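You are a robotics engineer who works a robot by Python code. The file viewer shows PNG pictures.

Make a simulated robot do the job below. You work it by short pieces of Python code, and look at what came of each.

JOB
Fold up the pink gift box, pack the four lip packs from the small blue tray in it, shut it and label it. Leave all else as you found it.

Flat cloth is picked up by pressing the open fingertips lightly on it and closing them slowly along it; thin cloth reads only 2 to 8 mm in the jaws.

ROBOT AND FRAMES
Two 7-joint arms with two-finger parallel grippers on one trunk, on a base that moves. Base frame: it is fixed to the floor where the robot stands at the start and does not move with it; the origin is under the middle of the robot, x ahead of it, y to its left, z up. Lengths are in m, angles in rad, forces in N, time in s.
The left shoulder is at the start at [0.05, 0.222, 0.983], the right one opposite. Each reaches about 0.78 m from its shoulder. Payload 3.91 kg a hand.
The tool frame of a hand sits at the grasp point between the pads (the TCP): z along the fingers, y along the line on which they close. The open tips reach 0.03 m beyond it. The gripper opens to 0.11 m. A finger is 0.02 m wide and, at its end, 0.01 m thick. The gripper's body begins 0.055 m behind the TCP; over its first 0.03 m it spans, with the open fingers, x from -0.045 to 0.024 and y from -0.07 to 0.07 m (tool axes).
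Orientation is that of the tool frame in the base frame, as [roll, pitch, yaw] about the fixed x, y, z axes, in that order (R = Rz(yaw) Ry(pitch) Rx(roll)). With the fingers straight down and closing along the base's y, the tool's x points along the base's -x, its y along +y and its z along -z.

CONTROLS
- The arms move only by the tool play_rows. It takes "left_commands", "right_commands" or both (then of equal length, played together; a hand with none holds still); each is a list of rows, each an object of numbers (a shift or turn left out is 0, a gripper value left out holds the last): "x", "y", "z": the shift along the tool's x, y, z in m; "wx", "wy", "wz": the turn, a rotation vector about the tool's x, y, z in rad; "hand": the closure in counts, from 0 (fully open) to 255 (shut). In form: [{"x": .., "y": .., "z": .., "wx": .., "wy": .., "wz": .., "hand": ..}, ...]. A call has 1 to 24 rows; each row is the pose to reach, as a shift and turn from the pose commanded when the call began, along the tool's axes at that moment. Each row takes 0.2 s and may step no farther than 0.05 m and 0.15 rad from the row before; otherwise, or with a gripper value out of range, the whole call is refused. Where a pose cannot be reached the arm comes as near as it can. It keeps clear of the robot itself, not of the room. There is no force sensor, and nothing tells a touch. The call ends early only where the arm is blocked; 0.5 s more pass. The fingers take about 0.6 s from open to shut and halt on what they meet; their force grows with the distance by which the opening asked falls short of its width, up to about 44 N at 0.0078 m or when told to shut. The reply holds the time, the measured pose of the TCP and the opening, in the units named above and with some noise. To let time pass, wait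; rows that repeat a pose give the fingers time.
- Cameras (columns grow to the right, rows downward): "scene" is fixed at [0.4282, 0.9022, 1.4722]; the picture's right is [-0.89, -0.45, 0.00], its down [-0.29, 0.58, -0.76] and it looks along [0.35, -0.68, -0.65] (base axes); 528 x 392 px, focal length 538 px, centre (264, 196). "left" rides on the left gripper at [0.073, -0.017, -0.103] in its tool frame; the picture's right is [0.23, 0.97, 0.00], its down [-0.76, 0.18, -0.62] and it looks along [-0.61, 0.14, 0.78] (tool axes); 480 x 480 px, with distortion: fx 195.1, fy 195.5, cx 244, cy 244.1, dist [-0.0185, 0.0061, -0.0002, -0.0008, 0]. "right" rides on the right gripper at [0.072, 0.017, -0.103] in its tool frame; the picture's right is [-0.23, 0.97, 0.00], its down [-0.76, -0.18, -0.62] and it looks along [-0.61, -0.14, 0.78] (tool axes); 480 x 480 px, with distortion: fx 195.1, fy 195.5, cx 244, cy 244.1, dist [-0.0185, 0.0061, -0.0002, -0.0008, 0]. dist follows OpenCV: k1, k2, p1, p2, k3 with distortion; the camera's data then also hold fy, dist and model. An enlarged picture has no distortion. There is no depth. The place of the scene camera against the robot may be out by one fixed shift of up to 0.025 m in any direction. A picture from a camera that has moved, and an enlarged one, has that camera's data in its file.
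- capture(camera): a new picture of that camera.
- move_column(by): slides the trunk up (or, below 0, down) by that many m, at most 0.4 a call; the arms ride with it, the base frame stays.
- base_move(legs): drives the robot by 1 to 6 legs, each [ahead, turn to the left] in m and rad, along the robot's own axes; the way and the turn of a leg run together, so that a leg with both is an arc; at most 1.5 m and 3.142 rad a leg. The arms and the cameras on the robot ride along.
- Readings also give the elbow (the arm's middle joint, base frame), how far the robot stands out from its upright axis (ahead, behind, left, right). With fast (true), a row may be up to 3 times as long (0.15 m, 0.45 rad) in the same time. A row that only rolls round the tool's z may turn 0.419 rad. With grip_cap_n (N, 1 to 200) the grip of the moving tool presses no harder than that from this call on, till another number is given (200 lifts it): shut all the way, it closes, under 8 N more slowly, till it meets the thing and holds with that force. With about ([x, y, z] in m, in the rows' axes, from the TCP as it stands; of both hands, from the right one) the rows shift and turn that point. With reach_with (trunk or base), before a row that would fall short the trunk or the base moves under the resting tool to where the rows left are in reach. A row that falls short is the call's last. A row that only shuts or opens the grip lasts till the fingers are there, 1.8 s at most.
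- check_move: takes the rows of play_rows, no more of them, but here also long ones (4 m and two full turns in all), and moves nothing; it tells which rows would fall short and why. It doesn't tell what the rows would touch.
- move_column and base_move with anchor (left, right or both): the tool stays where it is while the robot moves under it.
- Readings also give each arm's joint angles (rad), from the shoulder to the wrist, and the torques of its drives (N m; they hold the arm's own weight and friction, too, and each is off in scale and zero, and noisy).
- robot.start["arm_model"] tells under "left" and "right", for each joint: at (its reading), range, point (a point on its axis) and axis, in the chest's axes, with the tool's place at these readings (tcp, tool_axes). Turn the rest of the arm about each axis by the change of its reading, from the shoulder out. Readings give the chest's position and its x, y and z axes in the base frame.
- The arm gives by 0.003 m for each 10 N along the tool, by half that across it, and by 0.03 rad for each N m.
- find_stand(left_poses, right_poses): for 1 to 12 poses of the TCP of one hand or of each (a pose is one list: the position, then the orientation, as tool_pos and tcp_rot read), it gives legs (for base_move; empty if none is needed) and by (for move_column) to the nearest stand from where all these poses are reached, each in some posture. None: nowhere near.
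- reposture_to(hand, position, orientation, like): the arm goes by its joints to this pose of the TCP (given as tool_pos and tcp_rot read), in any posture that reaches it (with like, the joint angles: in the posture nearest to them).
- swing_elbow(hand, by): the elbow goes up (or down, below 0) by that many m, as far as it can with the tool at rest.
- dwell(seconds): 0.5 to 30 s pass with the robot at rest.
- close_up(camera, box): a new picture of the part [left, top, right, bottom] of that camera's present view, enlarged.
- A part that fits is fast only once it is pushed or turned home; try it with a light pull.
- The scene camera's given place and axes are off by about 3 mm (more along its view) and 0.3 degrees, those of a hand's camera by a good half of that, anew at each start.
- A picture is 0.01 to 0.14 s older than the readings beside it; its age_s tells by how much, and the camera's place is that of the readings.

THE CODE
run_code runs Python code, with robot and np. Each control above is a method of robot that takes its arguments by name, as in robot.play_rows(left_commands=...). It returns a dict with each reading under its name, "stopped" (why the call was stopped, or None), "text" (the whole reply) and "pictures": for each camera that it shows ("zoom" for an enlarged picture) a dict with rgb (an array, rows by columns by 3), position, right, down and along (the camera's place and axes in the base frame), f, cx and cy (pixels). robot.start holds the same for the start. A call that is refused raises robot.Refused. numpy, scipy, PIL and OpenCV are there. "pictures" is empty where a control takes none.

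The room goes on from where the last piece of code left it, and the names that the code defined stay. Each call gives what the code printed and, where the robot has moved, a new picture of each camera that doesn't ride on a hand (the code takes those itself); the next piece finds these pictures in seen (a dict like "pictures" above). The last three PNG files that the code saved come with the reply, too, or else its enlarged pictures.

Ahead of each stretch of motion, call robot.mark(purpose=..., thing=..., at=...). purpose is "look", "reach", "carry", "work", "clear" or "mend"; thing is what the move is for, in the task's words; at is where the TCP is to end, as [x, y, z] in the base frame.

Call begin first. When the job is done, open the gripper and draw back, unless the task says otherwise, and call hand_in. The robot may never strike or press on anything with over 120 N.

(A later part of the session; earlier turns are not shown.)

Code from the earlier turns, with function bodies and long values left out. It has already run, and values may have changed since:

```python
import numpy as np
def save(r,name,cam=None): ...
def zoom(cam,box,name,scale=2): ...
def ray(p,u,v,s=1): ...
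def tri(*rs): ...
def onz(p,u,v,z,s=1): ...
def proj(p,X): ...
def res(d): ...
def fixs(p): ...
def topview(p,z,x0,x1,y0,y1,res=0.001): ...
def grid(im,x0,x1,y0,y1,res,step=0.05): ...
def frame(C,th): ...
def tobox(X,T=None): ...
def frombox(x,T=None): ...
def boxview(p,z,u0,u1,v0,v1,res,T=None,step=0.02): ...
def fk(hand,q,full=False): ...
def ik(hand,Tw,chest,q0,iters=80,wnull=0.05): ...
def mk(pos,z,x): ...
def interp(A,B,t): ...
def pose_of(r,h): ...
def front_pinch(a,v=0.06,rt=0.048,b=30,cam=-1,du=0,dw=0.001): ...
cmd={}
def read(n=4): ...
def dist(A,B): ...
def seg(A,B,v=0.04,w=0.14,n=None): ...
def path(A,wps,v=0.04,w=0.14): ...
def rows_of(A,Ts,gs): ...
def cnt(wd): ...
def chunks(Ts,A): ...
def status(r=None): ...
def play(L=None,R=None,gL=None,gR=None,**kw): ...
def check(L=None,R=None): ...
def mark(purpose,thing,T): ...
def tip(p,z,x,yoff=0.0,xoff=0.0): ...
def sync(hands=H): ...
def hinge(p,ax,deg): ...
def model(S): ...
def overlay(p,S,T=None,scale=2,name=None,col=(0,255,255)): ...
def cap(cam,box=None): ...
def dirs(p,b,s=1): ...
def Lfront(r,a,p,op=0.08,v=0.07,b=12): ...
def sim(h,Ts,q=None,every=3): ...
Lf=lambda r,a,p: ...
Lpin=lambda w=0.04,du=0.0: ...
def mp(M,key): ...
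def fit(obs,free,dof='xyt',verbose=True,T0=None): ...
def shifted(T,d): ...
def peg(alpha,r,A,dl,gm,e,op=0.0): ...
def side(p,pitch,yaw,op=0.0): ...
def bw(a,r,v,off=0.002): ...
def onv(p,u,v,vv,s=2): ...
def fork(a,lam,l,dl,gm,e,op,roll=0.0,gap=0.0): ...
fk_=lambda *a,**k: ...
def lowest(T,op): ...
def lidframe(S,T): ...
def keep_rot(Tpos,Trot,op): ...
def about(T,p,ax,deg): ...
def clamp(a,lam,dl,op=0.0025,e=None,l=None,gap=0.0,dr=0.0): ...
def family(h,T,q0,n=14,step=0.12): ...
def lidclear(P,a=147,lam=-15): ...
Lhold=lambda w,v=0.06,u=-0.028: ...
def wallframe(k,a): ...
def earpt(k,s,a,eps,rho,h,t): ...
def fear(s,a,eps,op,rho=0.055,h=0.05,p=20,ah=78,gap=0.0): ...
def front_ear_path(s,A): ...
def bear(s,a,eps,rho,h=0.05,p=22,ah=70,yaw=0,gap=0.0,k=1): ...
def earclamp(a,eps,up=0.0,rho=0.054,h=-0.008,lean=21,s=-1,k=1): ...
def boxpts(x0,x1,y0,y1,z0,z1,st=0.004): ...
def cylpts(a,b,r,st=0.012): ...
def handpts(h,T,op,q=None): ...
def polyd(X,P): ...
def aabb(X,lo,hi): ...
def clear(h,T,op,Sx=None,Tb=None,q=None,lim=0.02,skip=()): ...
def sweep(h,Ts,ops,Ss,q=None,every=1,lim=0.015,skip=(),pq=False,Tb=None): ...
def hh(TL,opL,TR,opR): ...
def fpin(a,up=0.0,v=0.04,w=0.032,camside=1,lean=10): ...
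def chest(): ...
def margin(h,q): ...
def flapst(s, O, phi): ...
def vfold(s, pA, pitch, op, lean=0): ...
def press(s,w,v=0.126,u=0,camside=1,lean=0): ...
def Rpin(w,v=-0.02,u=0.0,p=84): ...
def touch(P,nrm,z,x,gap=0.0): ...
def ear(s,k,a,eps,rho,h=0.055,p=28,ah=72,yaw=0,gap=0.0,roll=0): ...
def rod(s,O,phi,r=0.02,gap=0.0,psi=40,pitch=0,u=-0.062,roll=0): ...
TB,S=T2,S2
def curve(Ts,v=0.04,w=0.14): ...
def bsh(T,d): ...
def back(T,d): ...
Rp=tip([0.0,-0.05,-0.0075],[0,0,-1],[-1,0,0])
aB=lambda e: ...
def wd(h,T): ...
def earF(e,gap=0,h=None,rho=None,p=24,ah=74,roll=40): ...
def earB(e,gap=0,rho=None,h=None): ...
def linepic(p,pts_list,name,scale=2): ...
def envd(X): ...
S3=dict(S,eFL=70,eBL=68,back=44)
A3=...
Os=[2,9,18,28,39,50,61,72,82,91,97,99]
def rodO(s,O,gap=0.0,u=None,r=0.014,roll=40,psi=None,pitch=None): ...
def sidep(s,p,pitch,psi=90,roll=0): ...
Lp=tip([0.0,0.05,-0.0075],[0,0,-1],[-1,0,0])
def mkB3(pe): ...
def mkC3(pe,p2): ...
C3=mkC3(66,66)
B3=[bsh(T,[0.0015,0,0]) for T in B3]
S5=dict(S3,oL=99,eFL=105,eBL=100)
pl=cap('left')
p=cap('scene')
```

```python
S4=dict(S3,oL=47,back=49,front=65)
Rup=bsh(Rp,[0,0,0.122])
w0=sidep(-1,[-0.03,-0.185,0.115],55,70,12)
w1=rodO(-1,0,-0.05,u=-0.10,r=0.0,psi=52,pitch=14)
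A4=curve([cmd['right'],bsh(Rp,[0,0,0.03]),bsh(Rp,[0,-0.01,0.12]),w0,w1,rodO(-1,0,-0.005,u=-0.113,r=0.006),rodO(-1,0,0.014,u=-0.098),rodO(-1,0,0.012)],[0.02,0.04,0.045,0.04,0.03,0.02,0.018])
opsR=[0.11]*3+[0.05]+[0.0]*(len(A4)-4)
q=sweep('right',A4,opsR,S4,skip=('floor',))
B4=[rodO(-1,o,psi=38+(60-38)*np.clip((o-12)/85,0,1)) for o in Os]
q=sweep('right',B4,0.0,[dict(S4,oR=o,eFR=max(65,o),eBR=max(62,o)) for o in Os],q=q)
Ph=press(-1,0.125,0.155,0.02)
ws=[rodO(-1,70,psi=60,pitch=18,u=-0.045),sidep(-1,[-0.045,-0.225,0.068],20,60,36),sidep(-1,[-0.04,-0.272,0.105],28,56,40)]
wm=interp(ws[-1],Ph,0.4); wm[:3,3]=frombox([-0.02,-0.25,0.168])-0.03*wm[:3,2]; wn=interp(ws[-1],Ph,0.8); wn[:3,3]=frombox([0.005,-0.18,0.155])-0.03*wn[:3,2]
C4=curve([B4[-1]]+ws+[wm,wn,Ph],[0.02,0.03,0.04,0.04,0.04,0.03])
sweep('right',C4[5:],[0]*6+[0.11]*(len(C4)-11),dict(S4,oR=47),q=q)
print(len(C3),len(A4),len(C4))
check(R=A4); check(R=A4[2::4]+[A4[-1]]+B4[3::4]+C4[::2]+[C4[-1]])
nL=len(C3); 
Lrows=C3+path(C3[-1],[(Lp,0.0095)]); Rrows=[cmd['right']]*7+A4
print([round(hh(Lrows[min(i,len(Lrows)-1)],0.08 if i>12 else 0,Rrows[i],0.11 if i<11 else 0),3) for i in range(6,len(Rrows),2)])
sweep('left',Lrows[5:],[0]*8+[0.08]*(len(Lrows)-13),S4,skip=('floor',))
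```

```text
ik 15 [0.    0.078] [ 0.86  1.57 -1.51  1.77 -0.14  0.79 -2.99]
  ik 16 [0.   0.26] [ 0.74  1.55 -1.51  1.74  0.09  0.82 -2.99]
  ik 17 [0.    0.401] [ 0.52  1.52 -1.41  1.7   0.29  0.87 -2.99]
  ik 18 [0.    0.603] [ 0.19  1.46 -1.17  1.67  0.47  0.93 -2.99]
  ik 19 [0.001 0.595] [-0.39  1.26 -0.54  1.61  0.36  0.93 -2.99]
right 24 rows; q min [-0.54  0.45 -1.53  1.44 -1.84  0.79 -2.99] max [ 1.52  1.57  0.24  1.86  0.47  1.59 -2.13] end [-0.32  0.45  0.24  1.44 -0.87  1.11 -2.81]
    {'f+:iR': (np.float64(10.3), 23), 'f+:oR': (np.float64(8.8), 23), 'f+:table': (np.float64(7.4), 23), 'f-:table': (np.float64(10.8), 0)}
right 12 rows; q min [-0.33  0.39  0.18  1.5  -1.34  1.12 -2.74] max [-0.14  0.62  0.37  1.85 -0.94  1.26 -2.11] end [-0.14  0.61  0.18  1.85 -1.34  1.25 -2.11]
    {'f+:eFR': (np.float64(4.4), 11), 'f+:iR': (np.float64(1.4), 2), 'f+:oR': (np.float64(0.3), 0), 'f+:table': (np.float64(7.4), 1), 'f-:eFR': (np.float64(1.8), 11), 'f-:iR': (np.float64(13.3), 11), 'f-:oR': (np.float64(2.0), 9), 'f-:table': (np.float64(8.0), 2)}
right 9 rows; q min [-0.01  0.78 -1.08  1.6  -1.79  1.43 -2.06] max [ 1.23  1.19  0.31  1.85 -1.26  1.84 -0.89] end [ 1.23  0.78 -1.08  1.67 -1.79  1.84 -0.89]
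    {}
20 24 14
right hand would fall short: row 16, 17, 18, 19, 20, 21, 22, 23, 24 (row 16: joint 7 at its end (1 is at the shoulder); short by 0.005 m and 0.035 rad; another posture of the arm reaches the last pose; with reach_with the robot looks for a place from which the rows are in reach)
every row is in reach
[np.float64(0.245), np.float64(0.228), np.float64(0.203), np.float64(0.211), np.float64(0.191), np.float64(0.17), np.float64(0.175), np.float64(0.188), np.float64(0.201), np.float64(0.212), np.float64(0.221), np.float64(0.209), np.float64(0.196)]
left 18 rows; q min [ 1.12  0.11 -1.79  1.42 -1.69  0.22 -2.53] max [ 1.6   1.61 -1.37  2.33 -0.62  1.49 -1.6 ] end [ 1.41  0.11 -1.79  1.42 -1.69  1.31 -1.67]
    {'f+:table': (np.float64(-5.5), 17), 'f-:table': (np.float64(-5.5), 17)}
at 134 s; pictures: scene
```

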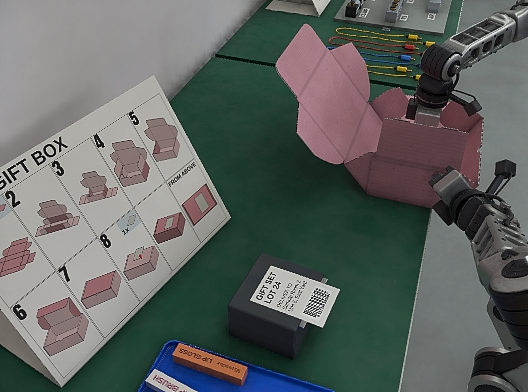

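```python
RL=88
w0=sidep(-1,[-0.03,-0.185,0.118],55,70,42)
w1=rodO(-1,0,-0.05,u=-0.10,r=0.0,psi=50,pitch=14,roll=RL-8)
A4=curve([cmd['right'],bsh(Rp,[0,0,0.03]),bsh(Rp,[0,-0.01,0.12]),w0,w1,rodO(-1,0,-0.005,u=-0.113,r=0.006,roll=RL),rodO(-1,0,0.014,u=-0.098,roll=RL),rodO(-1,0,0.012,roll=RL,u=-0.0645)],[0.025,0.045,0.045,0.04,0.03,0.02,0.018])
opsR=[0.11]*4+[0.05]+[0.0]*(len(A4)-5)
q=sweep('right',A4,opsR,S4,skip=('floor',))
B4=[bsh(rodO(-1,o,psi=38+(58-38)*np.clip((o-12)/85,0,1),roll=RL),[0.001,0,0]) for o in Os]
q=sweep('right',B4,0.0,[dict(S4,oR=o,eFR=max(65,o),eBR=max(62,o)) for o in Os],q=q)
ws=[rodO(-1,70,psi=58,pitch=18,u=-0.045,roll=RL),sidep(-1,[-0.045,-0.225,0.068],20,60,RL),sidep(-1,[-0.04,-0.27,0.105],30,64,RL)]
wm=interp(ws[-1],Ph,0.4); wm[:3,3]=frombox([-0.02,-0.25,0.168])-0.03*wm[:3,2]; wn=interp(ws[-1],Ph,0.8); wn[:3,3]=frombox([0.005,-0.18,0.155])-0.03*wn[:3,2]
C4=curve([B4[-1]]+ws+[wm,wn,Ph],[0.02,0.03,0.04,0.04,0.04,0.03])
sweep('right',C4[5:],[0]*4+[0.11]*(len(C4)-9),dict(S4,oR=47),q=q)
print(len(C3),len(A4),len(C4))
check(R=A4); check(R=A4[1::3]+[A4[-1]]+B4[3::4]+C4[::2]+[C4[-1]])
Rrows=[cmd['right']]*6+A4
print([round(hh(Lrows[min(i,len(Lrows)-1)],0.08 if i>12 else 0,Rrows[i],0.11 if i<11 else 0),3) for i in range(6,len(Rrows),2)],len(Lrows),len(Rrows))
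```

```text
ik 21 [0.    0.038] [ 0.56  1.41 -1.69  1.64  0.72  1.04 -2.99]
  ik 22 [0.    0.072] [ 0.3   1.32 -1.47  1.57  0.78  1.11 -2.99]
  ik 23 [0.    0.026] [ 0.19  1.24 -1.3   1.5   0.71  1.06 -2.99]
right 26 rows; q min [ 0.17  0.61 -1.75  1.45 -1.83  0.78 -2.99] max [ 1.51  1.58 -1.16  1.83  0.78  1.6  -1.83] end [ 0.18  1.18 -1.16  1.45  0.61  0.98 -2.91]
    {'f+:iR': (np.float64(12.8), 25), 'f+:oR': (np.float64(13.2), 25), 'f+:table': (np.float64(8.7), 25), 'f-:iR': (np.float64(15.0), 25), 'f-:oR': (np.float64(13.3), 25), 'f-:table': (np.float64(14.9), 25)}
right 12 rows; q min [ 0.06  1.22 -1.09  1.52 -0.24  0.59 -2.89] max [ 0.38  1.4  -0.87  1.88  0.61  0.95 -1.99] end [ 0.38  1.38 -0.96  1.88 -0.24  0.59 -1.99]
    {'f+:eFR': (np.float64(8.1), 11), 'f+:iR': (np.float64(1.3), 0), 'f+:oR': (np.float64(1.4), 0), 'f+:table': (np.float64(5.2), 2), 'f-:eFR': (np.float64(1.7), 11), 'f-:iR': (np.float64(6.7), 0), 'f-:oR': (np.float64(1.5), 0), 'f-:table': (np.float64(11.5), 2)}
right 9 rows; q min [ 0.65  0.82 -1.31  1.49 -1.67  1.15 -1.67] max [ 1.4   1.44 -0.85  1.72 -0.58  1.71 -0.87] end [ 1.4   0.82 -1.31  1.67 -1.67  1.71 -0.87]
    {}
20 26 14
every row is in reach
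every row is in reach
[np.float64(0.24), np.float64(0.23), np.float64(0.226), np.float64(0.234), np.float64(0.198), np.float64(0.151), np.float64(0.169), np.float64(0.182), np.float64(0.195), np.float64(0.205), np.float64(0.215), np.float64(0.219), np.float64(0.201)] 23 32
at 134 s; pictures: scene
```

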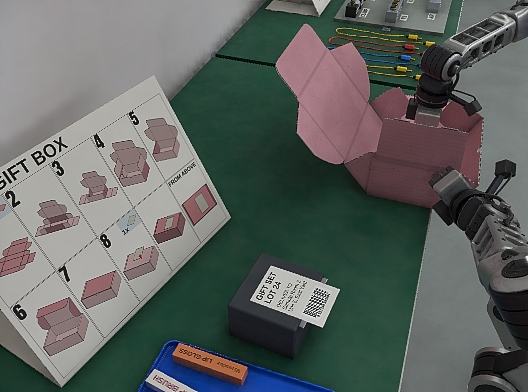

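```python
mark('reach','right side flap of the pink gift box',A4[-1])
r=play(L=Lrows,R=Rrows,gL={12:0.08},gR={11:0.0}); status()
pr=cap('right'); overlay(pr,S4,name='r0.png'); p=cap('scene'); overlay(p,S4,name='ov0.png'); pl=cap('left'); overlay(pl,S4,name='l0.png')
check(R=B4)
```

```text
left tcp(box) [0.0002 0.0491 0.0295] err mm [ 0.2 -0.9  7. ] rot err 0.003 grip 0.08 q [ 1.22  0.13 -1.51  1.44 -1.92  1.54 -1.72] elbow [0.4591, 0.24, 1.0186]
right tcp(box) [-0.0893 -0.2175 -0.0248] err mm [-1.2 -0.8 -0.5] rot err 0.001 grip 0.0 q [ 0.1   1.18 -1.06  1.46  0.56  0.97 -2.88] elbow [0.2019, -0.4907, 0.991]
t 143.0 chest [0.1274, -0.0002, 1.1207] stopped None
every row is in reach
at 143 s; pictures: scene, r0.png, ov0.png, l0.png
```

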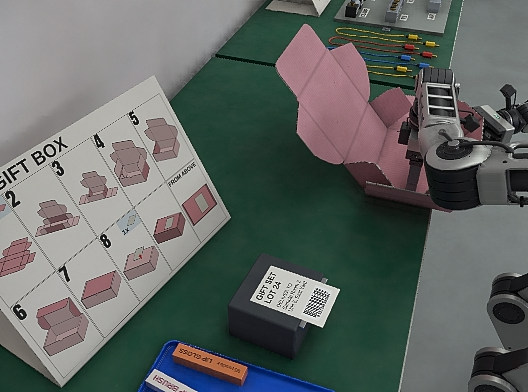

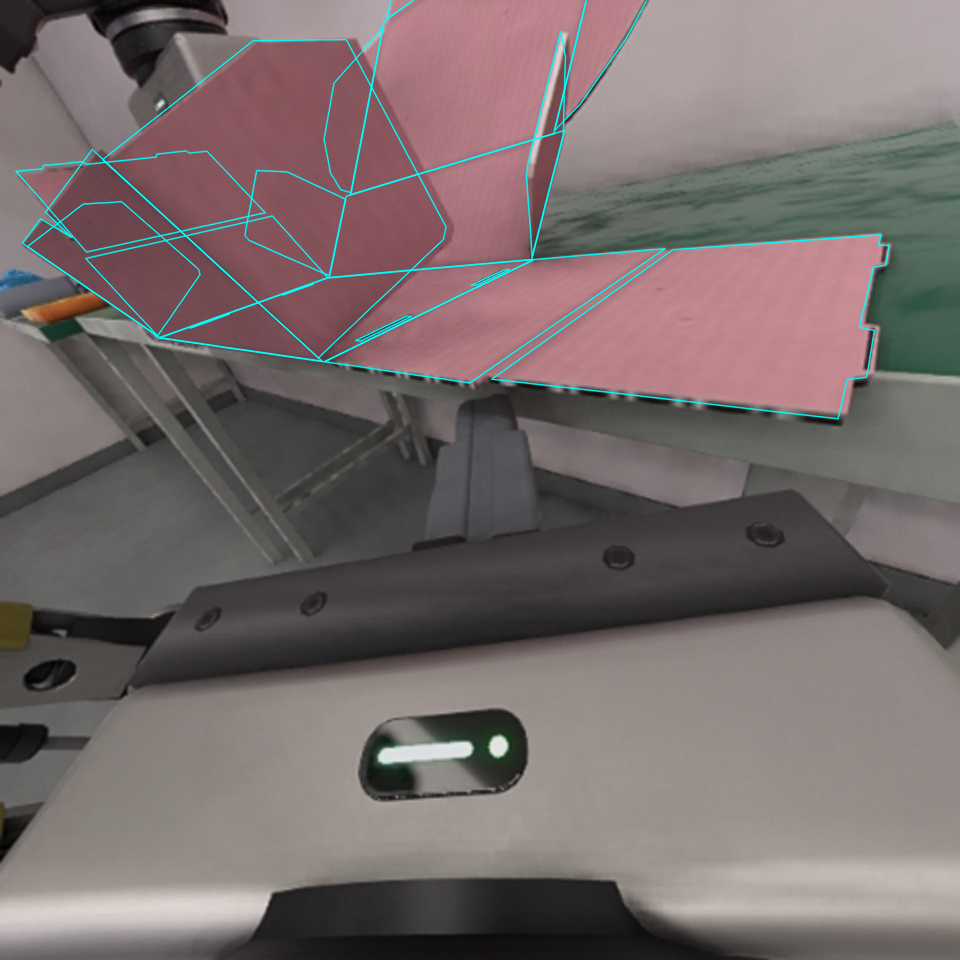

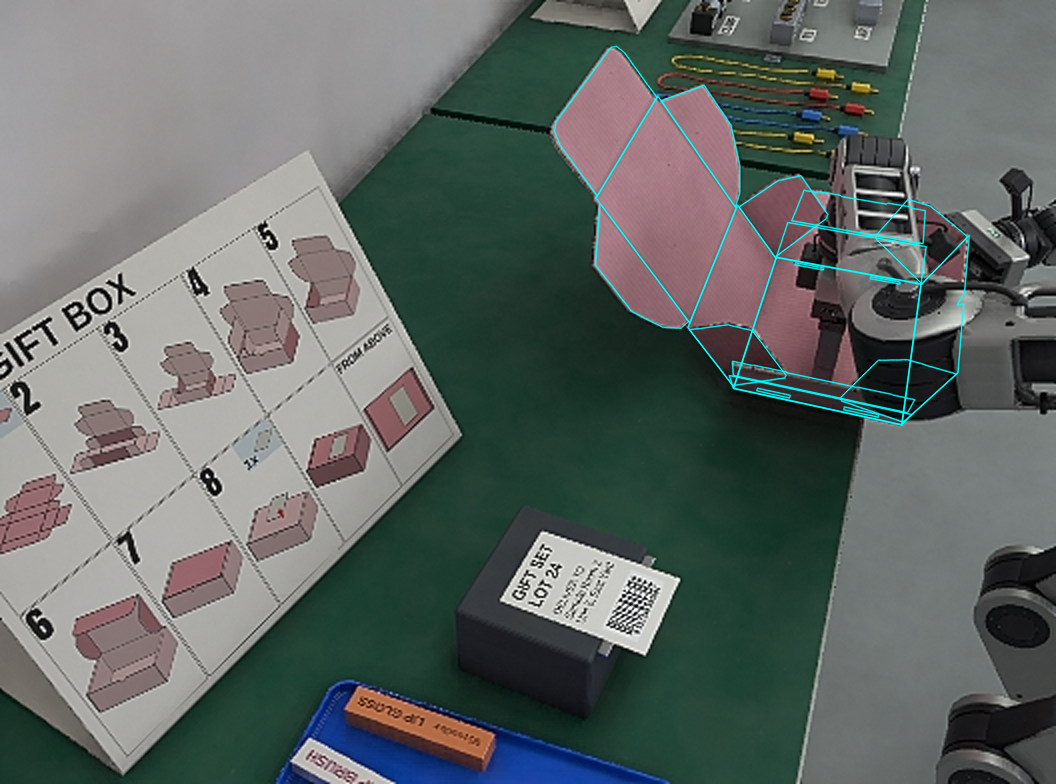

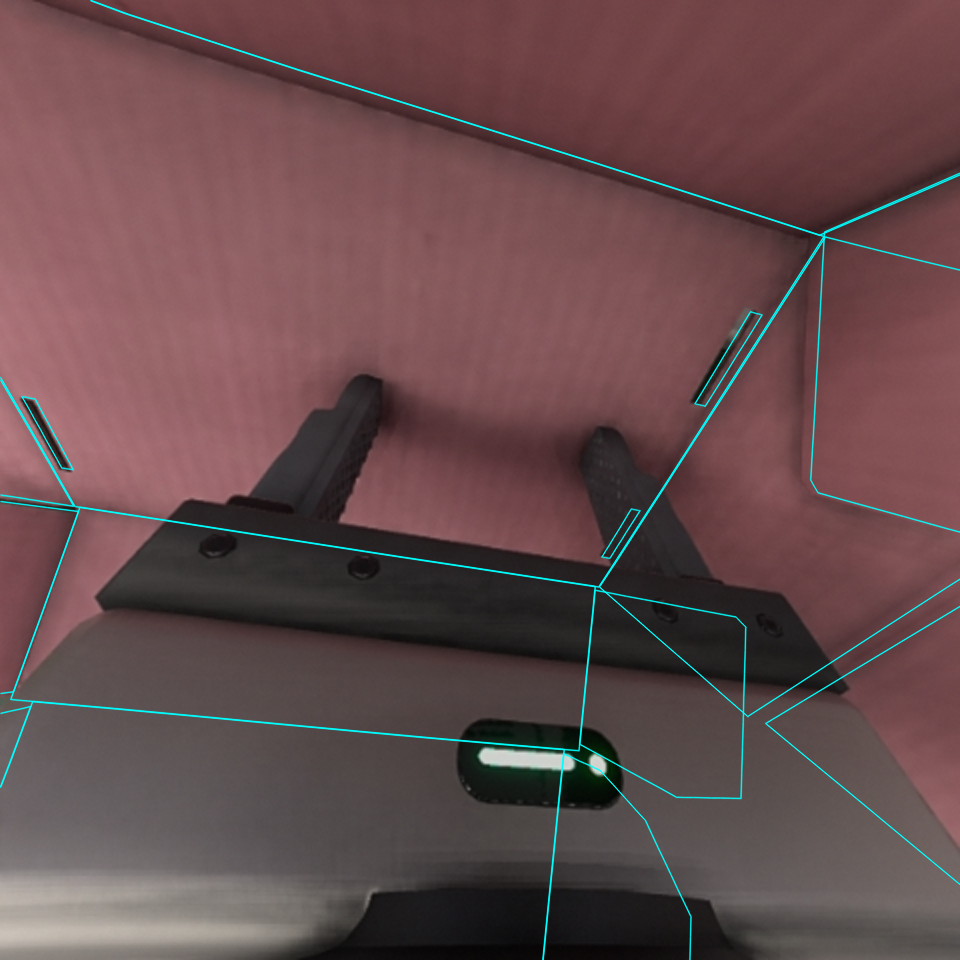

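```python
mark('work','right side flap of the pink gift box',B4[-1])
r=play(R=B4); status()
S5=dict(S4,oR=98,eFR=105,eBR=100)
pr=cap('right'); overlay(pr,S5,name='r0.png'); p=cap('scene'); overlay(p,S5,name='ov0.png'); pl=cap('left'); overlay(pl,S5,name='l0.png')
check(R=C4)
```

```text
left tcp(box) [0.0006 0.0487 0.0289] err mm [ 0.6 -1.3  6.4] rot err 0.006 grip 0.08 q [ 1.22  0.13 -1.51  1.44 -1.92  1.54 -1.71] elbow [0.4591, 0.24, 1.0186]
right tcp(box) [-0.061  -0.1501  0.0783] err mm [-1.4  0.  -1.1] rot err 0.007 grip 0.0 q [ 0.51  1.4  -1.12  1.89 -0.16  0.57 -2.05] elbow [0.2209, -0.5118, 1.0669]
t 145.8 chest [0.1278, -0.0006, 1.1207] stopped None
every row is in reach
at 146 s; pictures: scene, r0.png, ov0.png, l0.png
```

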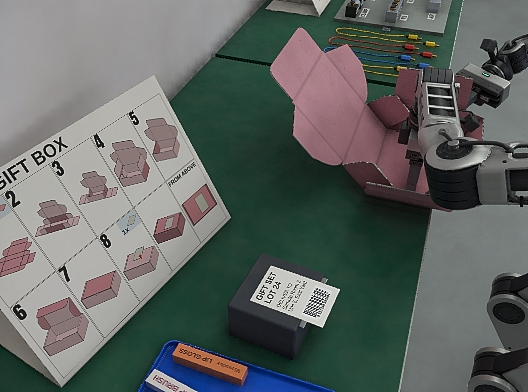

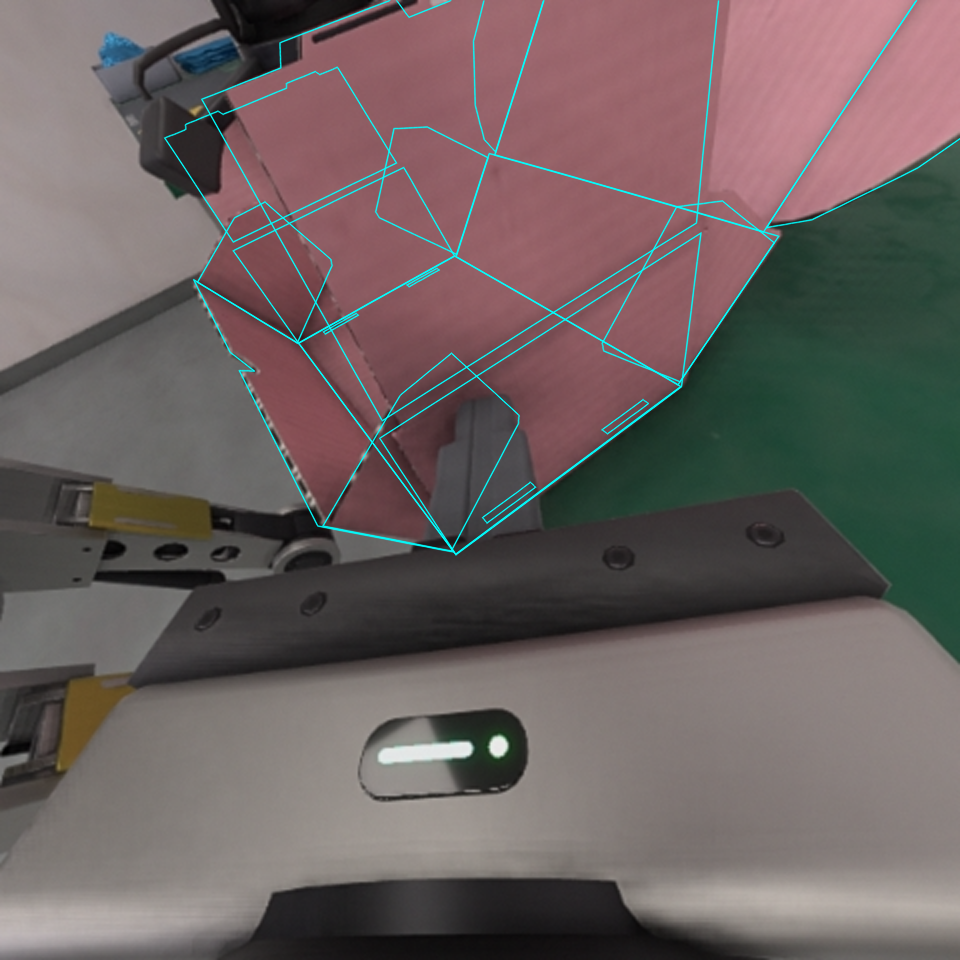

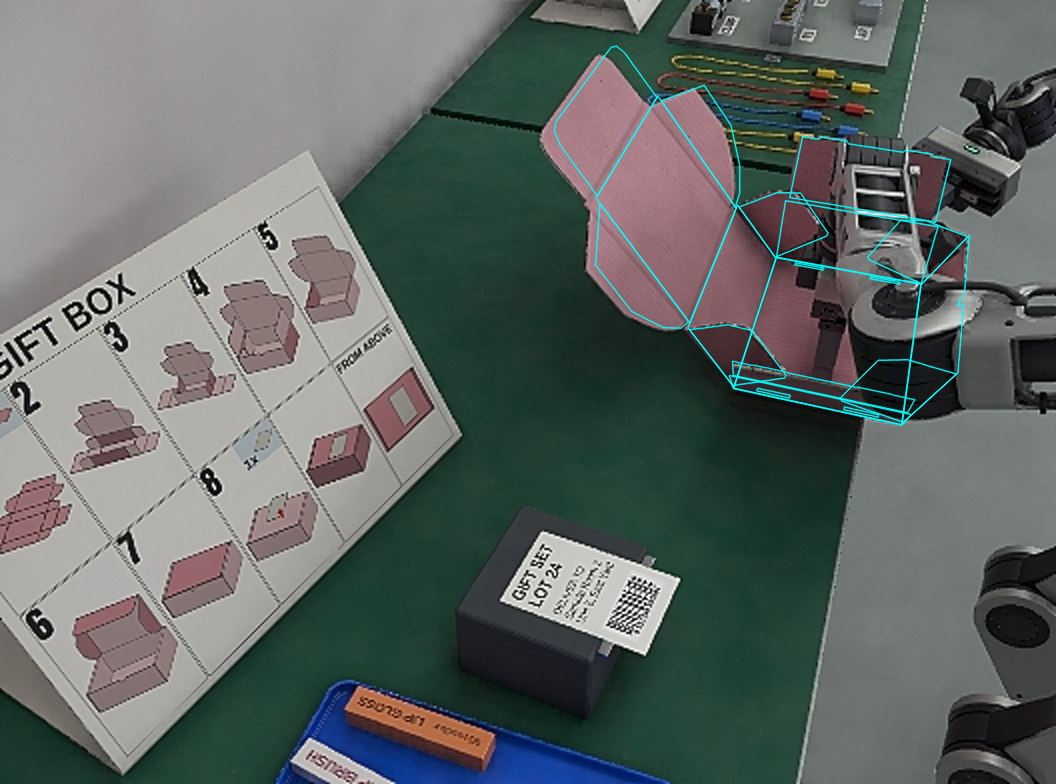

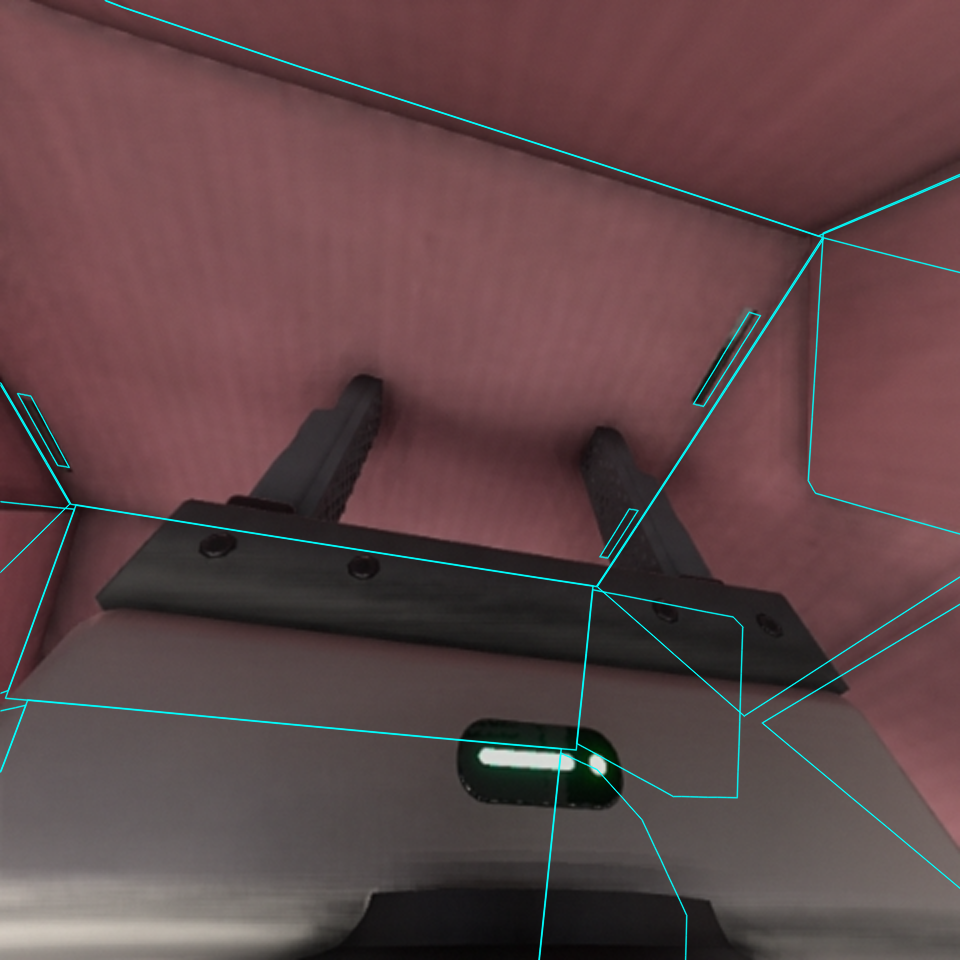

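```python
print([round(hh(Lp,0.08,T,0.11),3) for T in C4[-5:]], round(hh(Lp,0.08,press(-1,0.065),0.03),3))
mark('reach','right ears of the pink gift box',C4[-1])
r=play(R=C4,gR={9:0.11}); status()
S6=dict(S4,oR=46,back=47)
pr=cap('right'); overlay(pr,S6,name='r0.png'); p=cap('scene'); overlay(p,S6,name='ov0.png')
zr=zoom('right',[120,120,400,330],'z1.png',1); overlay(zr,S6,name='z1.png')
```

```text
[np.float64(0.209), np.float64(0.167), np.float64(0.124), np.float64(0.086), np.float64(0.046)] 0.013
left tcp(box) [0.0006 0.0486 0.0289] err mm [ 0.6 -1.4  6.4] rot err 0.006 grip 0.0799 q [ 1.22  0.13 -1.51  1.44 -1.92  1.54 -1.71] elbow [0.4601, 0.239, 1.0167]
right tcp(box) [ 0.0182 -0.155   0.1545] err mm [-1.8  0.  -0.5] rot err 0.009 grip 0.11 q [ 1.34  0.81 -1.23  1.68 -1.72  1.77 -0.87] elbow [0.3922, -0.4242, 1.0746]
t 149.4 chest [0.1278, 0.0003, 1.1168] stopped None
at 149 s; pictures: scene, r0.png, ov0.png, z1.png
```

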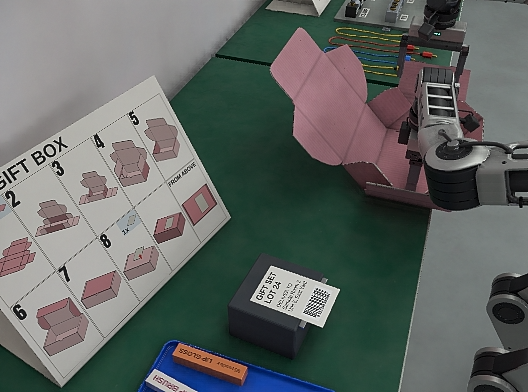

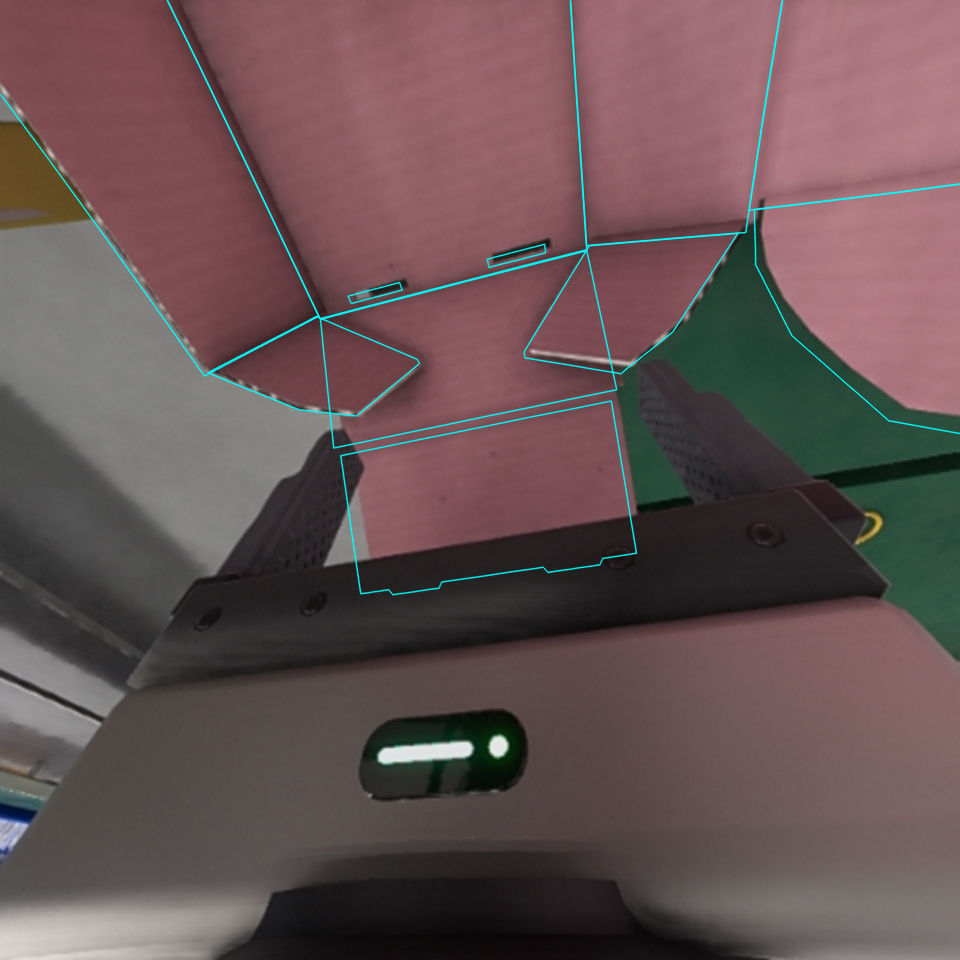

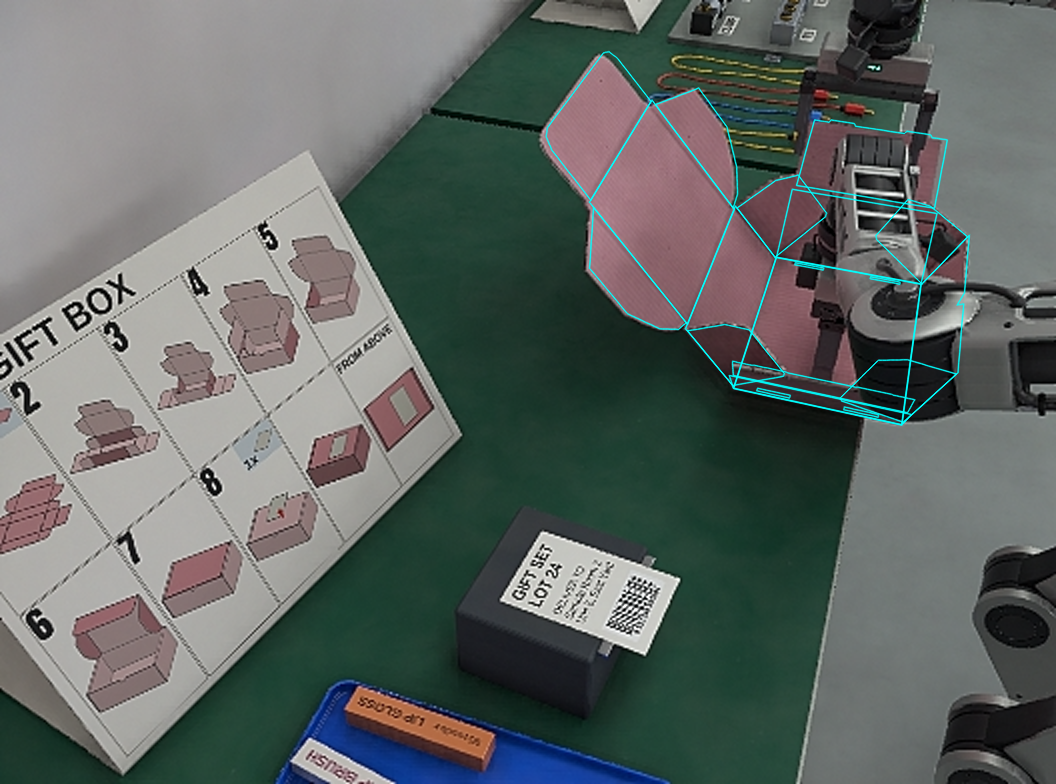

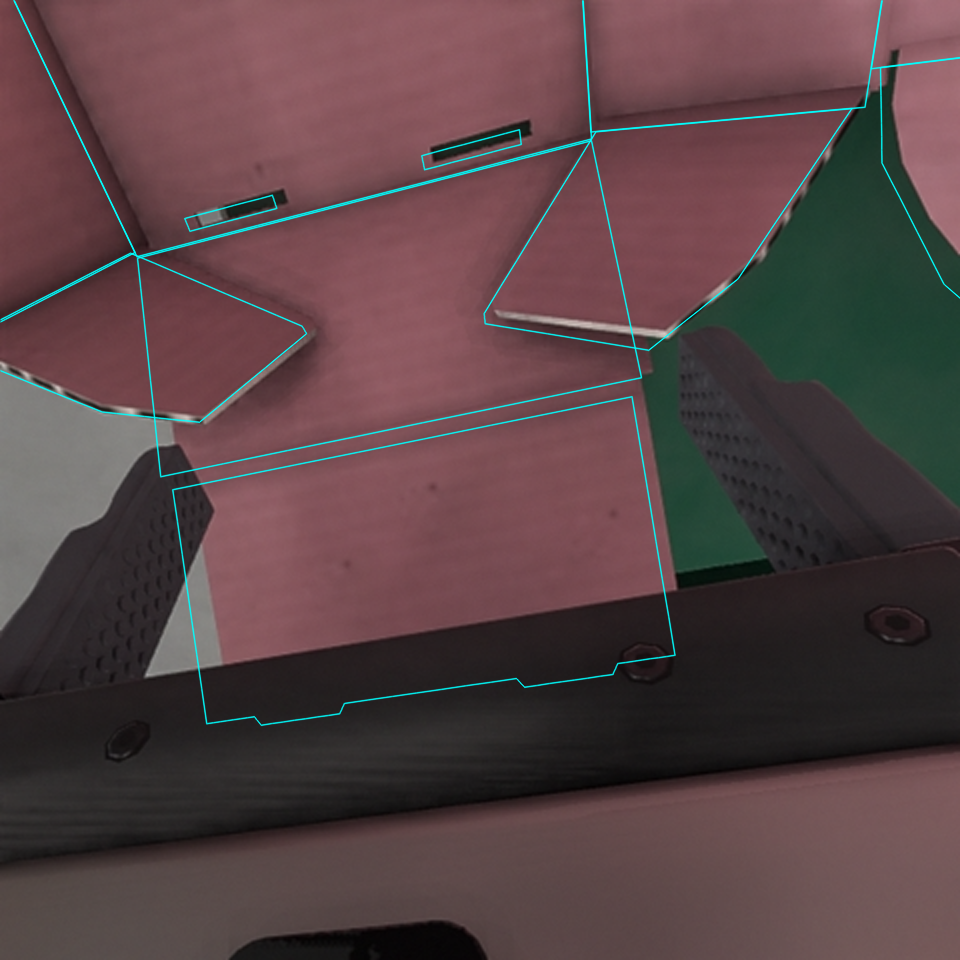

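```python
obs=[(zr,('slotR-1',(0,1,2,3)),240,206),(zr,('slotR1',(0,1,2,3)),481,141),(zr,('floor',0),146,248),(zr,('floor',3),600,126),
 (zr,('eFR',3),203,421),(zr,('eFR',4),105,409),(zr,('eFR',2),314,331),(zr,('eBR',3),667,334),(zr,('eBR',2),496,314),(zr,('oR',1),172,424),(zr,('oR',2),652,372),
 (p,('tuck',0),652,105),(p,('tuck',7),588,204)]
S=S6
TR_,S7=fit(obs,['front','back','eFR','eBR','oR'])
overlay(zr,S7,TR_,name='z1.png')
```

```text
{'x': np.float64(2.0), 'y': np.float64(2.2), 't': np.float64(0.8)} {'front': np.float64(63.6), 'back': np.float64(47.0), 'eFR': np.float64(64.4), 'eBR': np.float64(61.4), 'oR': np.float64(42.1)} res mm [ 0.7  1.2  1.2  0.8  0.1  0.2  0.4  0.5  0.5 17.7  0.5  7.   1.6]
centre [ 0.5617 -0.0767  0.783 ] yaw 8.119811662633355
at 149 s; pictures: z1.png
```

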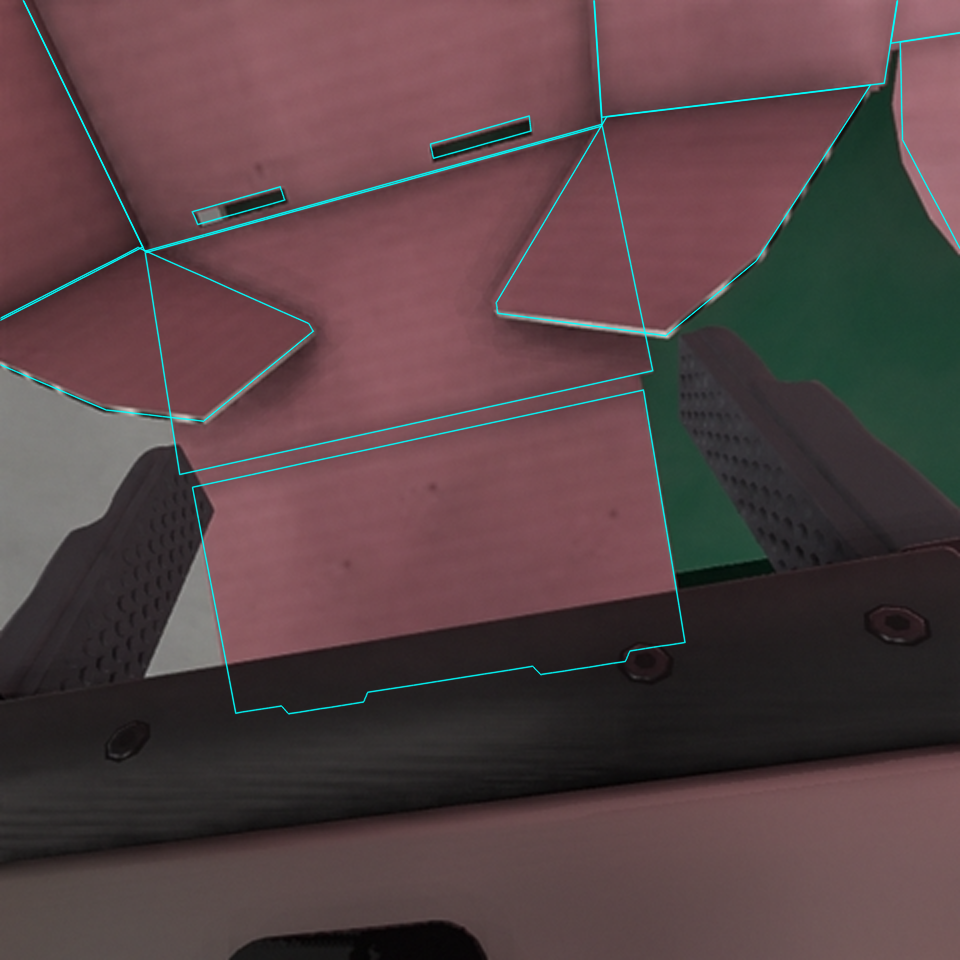

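```python
S=dict(S7,oR=43)
OFF=np.array([0.002,0.001,0])
def earc(k,a,eps,s=-1,rho=0.061):
    h=0.0758-(rho-0.053)*0.0118/0.0236
    return earpt(k,s,a,eps,rho,h,0.001)+OFF
def tiltoff(k,a,roll):  # lift of the tip's centre when its edge rests on the sloping chamfer
    return 0.005*abs(np.tan(np.radians(a-63.4+k*roll)))
def ph1(a,eps,roll,pre,op=0.11):
    c=earc(1,a,eps)+[0,0,tiltoff(1,a,roll)-pre]; rl=np.radians(roll)
    y=np.array([np.cos(rl),0,-np.sin(rl)]); z=np.array([-np.sin(rl),0,-np.cos(rl)])
    return tip(c-y*(op/2+0.005),z,[0,1,0])
def ph2(aF,aB,eps,pre):
    f=earc(-1,aF,eps)+[0,0,tiltoff(-1,aF,0)]; b=earc(1,aB,eps)+[0,0,tiltoff(1,aB,0)]; y=b-f; y[1]=0; L=np.linalg.norm(y); y/=L
    return tip((f+b)/2-[0,0,pre],[y[2],0,-y[0]],[0,1,0]),min(0.11,L-0.01)
P1=[ph1(47,61.4,5,-0.012),ph1(47,61.4,5,-0.003),ph1(47.5,61.4,5,0.002)]+[ph1(a,61.4+4*(a-47)/23,5,0.003) for a in (50,54,58,62,66)]+[ph1(69,65,4.5,0.003),ph1(70.3,65,3,0.003)]
P1=seg(cmd['right'],P1[0],0.02)[:-1]+P1
P2=[];O2=[];SS=[]
for t in np.linspace(0,1,14):
    aF=63.6+(89-63.6)*t; aB=70.5+(89-70.5)*t; e=65+32*t; T,o=ph2(aF,aB,e,0.004+0.002*t); P2.append(T);O2.append(o);SS.append(dict(S,front=aF,back=aB,eFR=e,eBR=e))
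print(np.round(O2,4)); print([np.round(tobox(T[:3,3]+0.03*T[:3,2]),4) for T in P1[-3:]+P2[:2]+P2[-1:]])
aBs=[47]*(len(P1)-7)+[50,54,58,62,66,69,70.3]
q=sweep('right',P1,0.11,[dict(S,back=a,eBR=61.4+4*(a-47)/23) for a in aBs])
q=sweep('right',P2,O2,SS,q=q)
print(clear('left',Lp,0.08,dict(SS[-1],eFL=87,eBL=87)))
check(R=P1+P2)
```

```text
[0.11   0.1039 0.0969 0.0901 0.0836 0.0773 0.0712 0.0654 0.06   0.0548 0.0499 0.0453 0.0411 0.0372]
[array([ 0.0044, -0.152 ,  0.0907]), array([-0.0003, -0.1517,  0.0893]), array([-0.0024, -0.1517,  0.0871]), array([-0.0033, -0.1517,  0.0837]), array([-0.0028, -0.1493,  0.0834]), array([ 0.002 , -0.1186,  0.0692])]
right 11 rows; q min [ 1.39  0.73 -1.72  1.5  -1.67  1.49 -0.95] max [ 1.62  0.85 -1.3   1.72 -1.51  1.74 -0.84] end [ 1.62  0.85 -1.72  1.72 -1.52  1.49 -0.84]
    {'f+:eBR': (np.float64(0.0), 6), 'f-:eFR': (np.float64(1.6), 10)}
right 14 rows; q min [ 1.62  0.79 -1.8   1.74 -1.56  1.38 -0.82] max [ 1.64  0.87 -1.74  1.77 -1.53  1.45 -0.73] end [ 1.63  0.79 -1.8   1.77 -1.56  1.38 -0.73]
    {'body:dR': (np.float64(12.8), 13), 'f+:eBR': (np.float64(0.0), 4), 'f-:eFR': (np.float64(0.0), 10)}
{'f+:table': np.float64(-0.00550000000000006), 'f+:floor': np.float64(0.0004999999999999449), 'f+:eFL': np.float64(0.01873354897830841), 'f+:eBL': np.float64(0.01873354897830839), 'f-:table': np.float64(-0.00550000000000006), 'f-:floor': np.float64(0.0004999999999999449), 'body:eFL': np.float64(0.017494372225620895), 'body:eBL': np.float64(0.017494372225620863)}
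every row is in reach
at 149 s; pictures: scene
```

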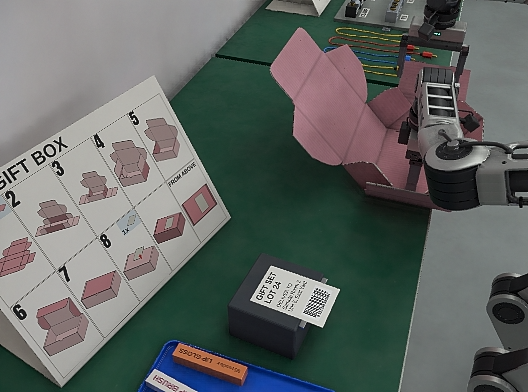

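```python
mark('work','front and back walls of the pink gift box',P2[-1])
r=play(R=P1); status()
S8=dict(S,back=70,eBR=65)
zr=zoom('right',[120,120,400,330],'z1.png',1); overlay(zr,S8,shifted(TB,TB[:3,:3]@OFF),name='z1.png'); p=cap('scene'); overlay(p,S8,name='ov0.png')
```

```text
left tcp(box) [0.0006 0.0487 0.0289] err mm [ 0.6 -1.3  6.4] rot err 0.006 grip 0.0799 q [ 1.22  0.13 -1.51  1.44 -1.92  1.54 -1.71] elbow [0.4601, 0.239, 1.0167]
right tcp(box) [-0.002  -0.1523  0.1198] err mm [-1.2 -0.6  2.7] rot err 0.011 grip 0.1099 q [ 1.26  0.85 -1.25  1.74 -1.73  1.72 -0.84] elbow [0.3809, -0.4375, 1.0627]
t 152.2 chest [0.1277, 0.0004, 1.1168] stopped None
at 152 s; pictures: scene, z1.png, ov0.png
```

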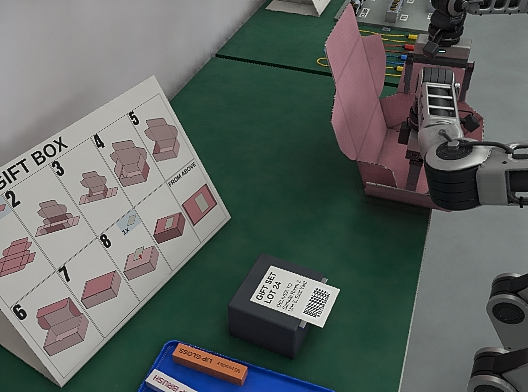

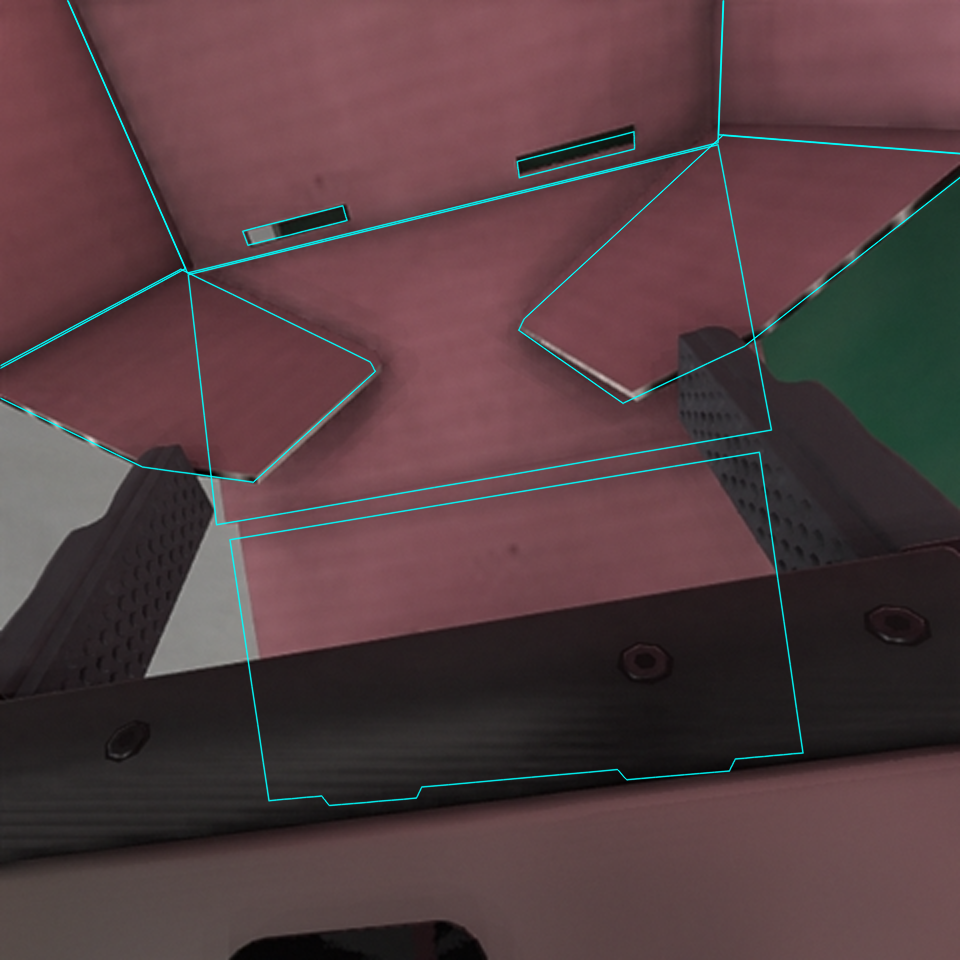

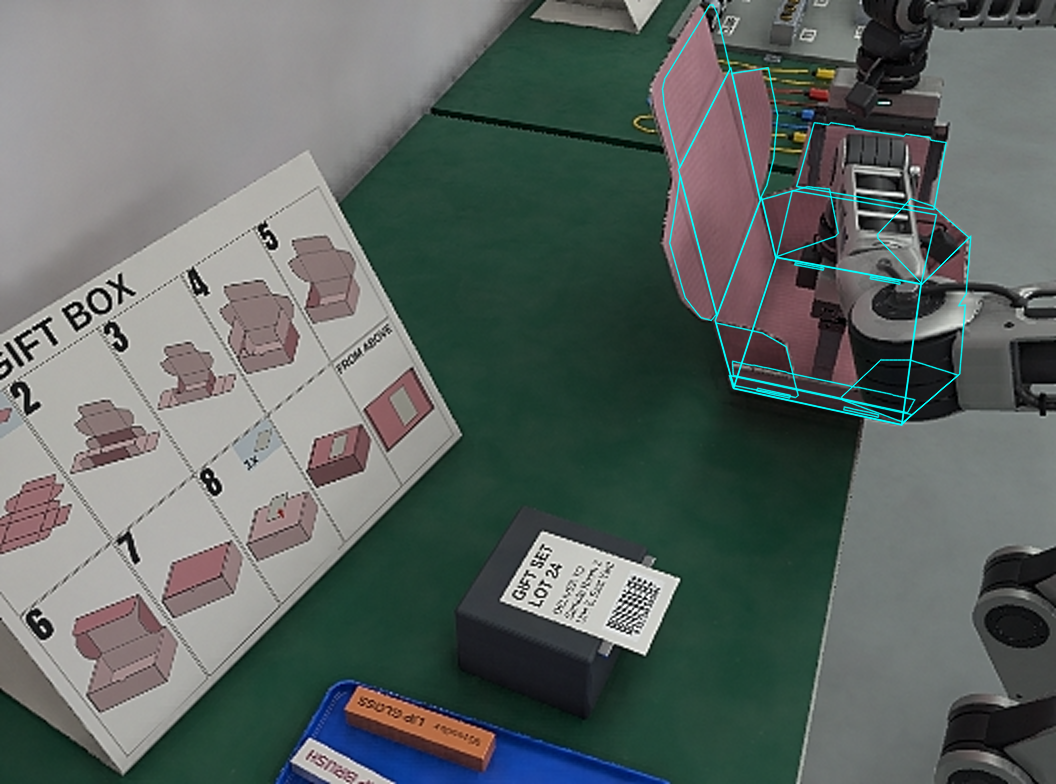

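```python
rows=P2+[P2[-1]]
r=play(R=rows,gR={i+1:O2[i] for i in range(1,len(O2))}); status()
S8=dict(S,front=88,back=88,eBR=97,eFR=97,eFL=85,eBL=85)
zr=zoom('right',[120,120,400,330],'z1.png',1); overlay(zr,S8,shifted(TB,TB[:3,:3]@OFF),name='z1.png'); p=cap('scene'); overlay(p,S8,name='ov0.png'); pl=cap('left'); overlay(pl,S8,name='l0.png')
```

```text
left tcp(box) [0.0006 0.0487 0.0289] err mm [ 0.6 -1.3  6.4] rot err 0.006 grip 0.0799 q [ 1.22  0.13 -1.51  1.44 -1.92  1.54 -1.71] elbow [0.4601, 0.239, 1.0167]
right tcp(box) [ 0.0016 -0.1181  0.106 ] err mm [-0.4  0.4  6.8] rot err 0.006 grip 0.0362 q [ 1.24  0.78 -1.26  1.78 -1.79  1.68 -0.75] elbow [0.3936, -0.4174, 1.0497]
t 155.2 chest [0.1287, 0.0006, 1.1185] stopped None
at 155 s; pictures: scene, z1.png, ov0.png, l0.png
```

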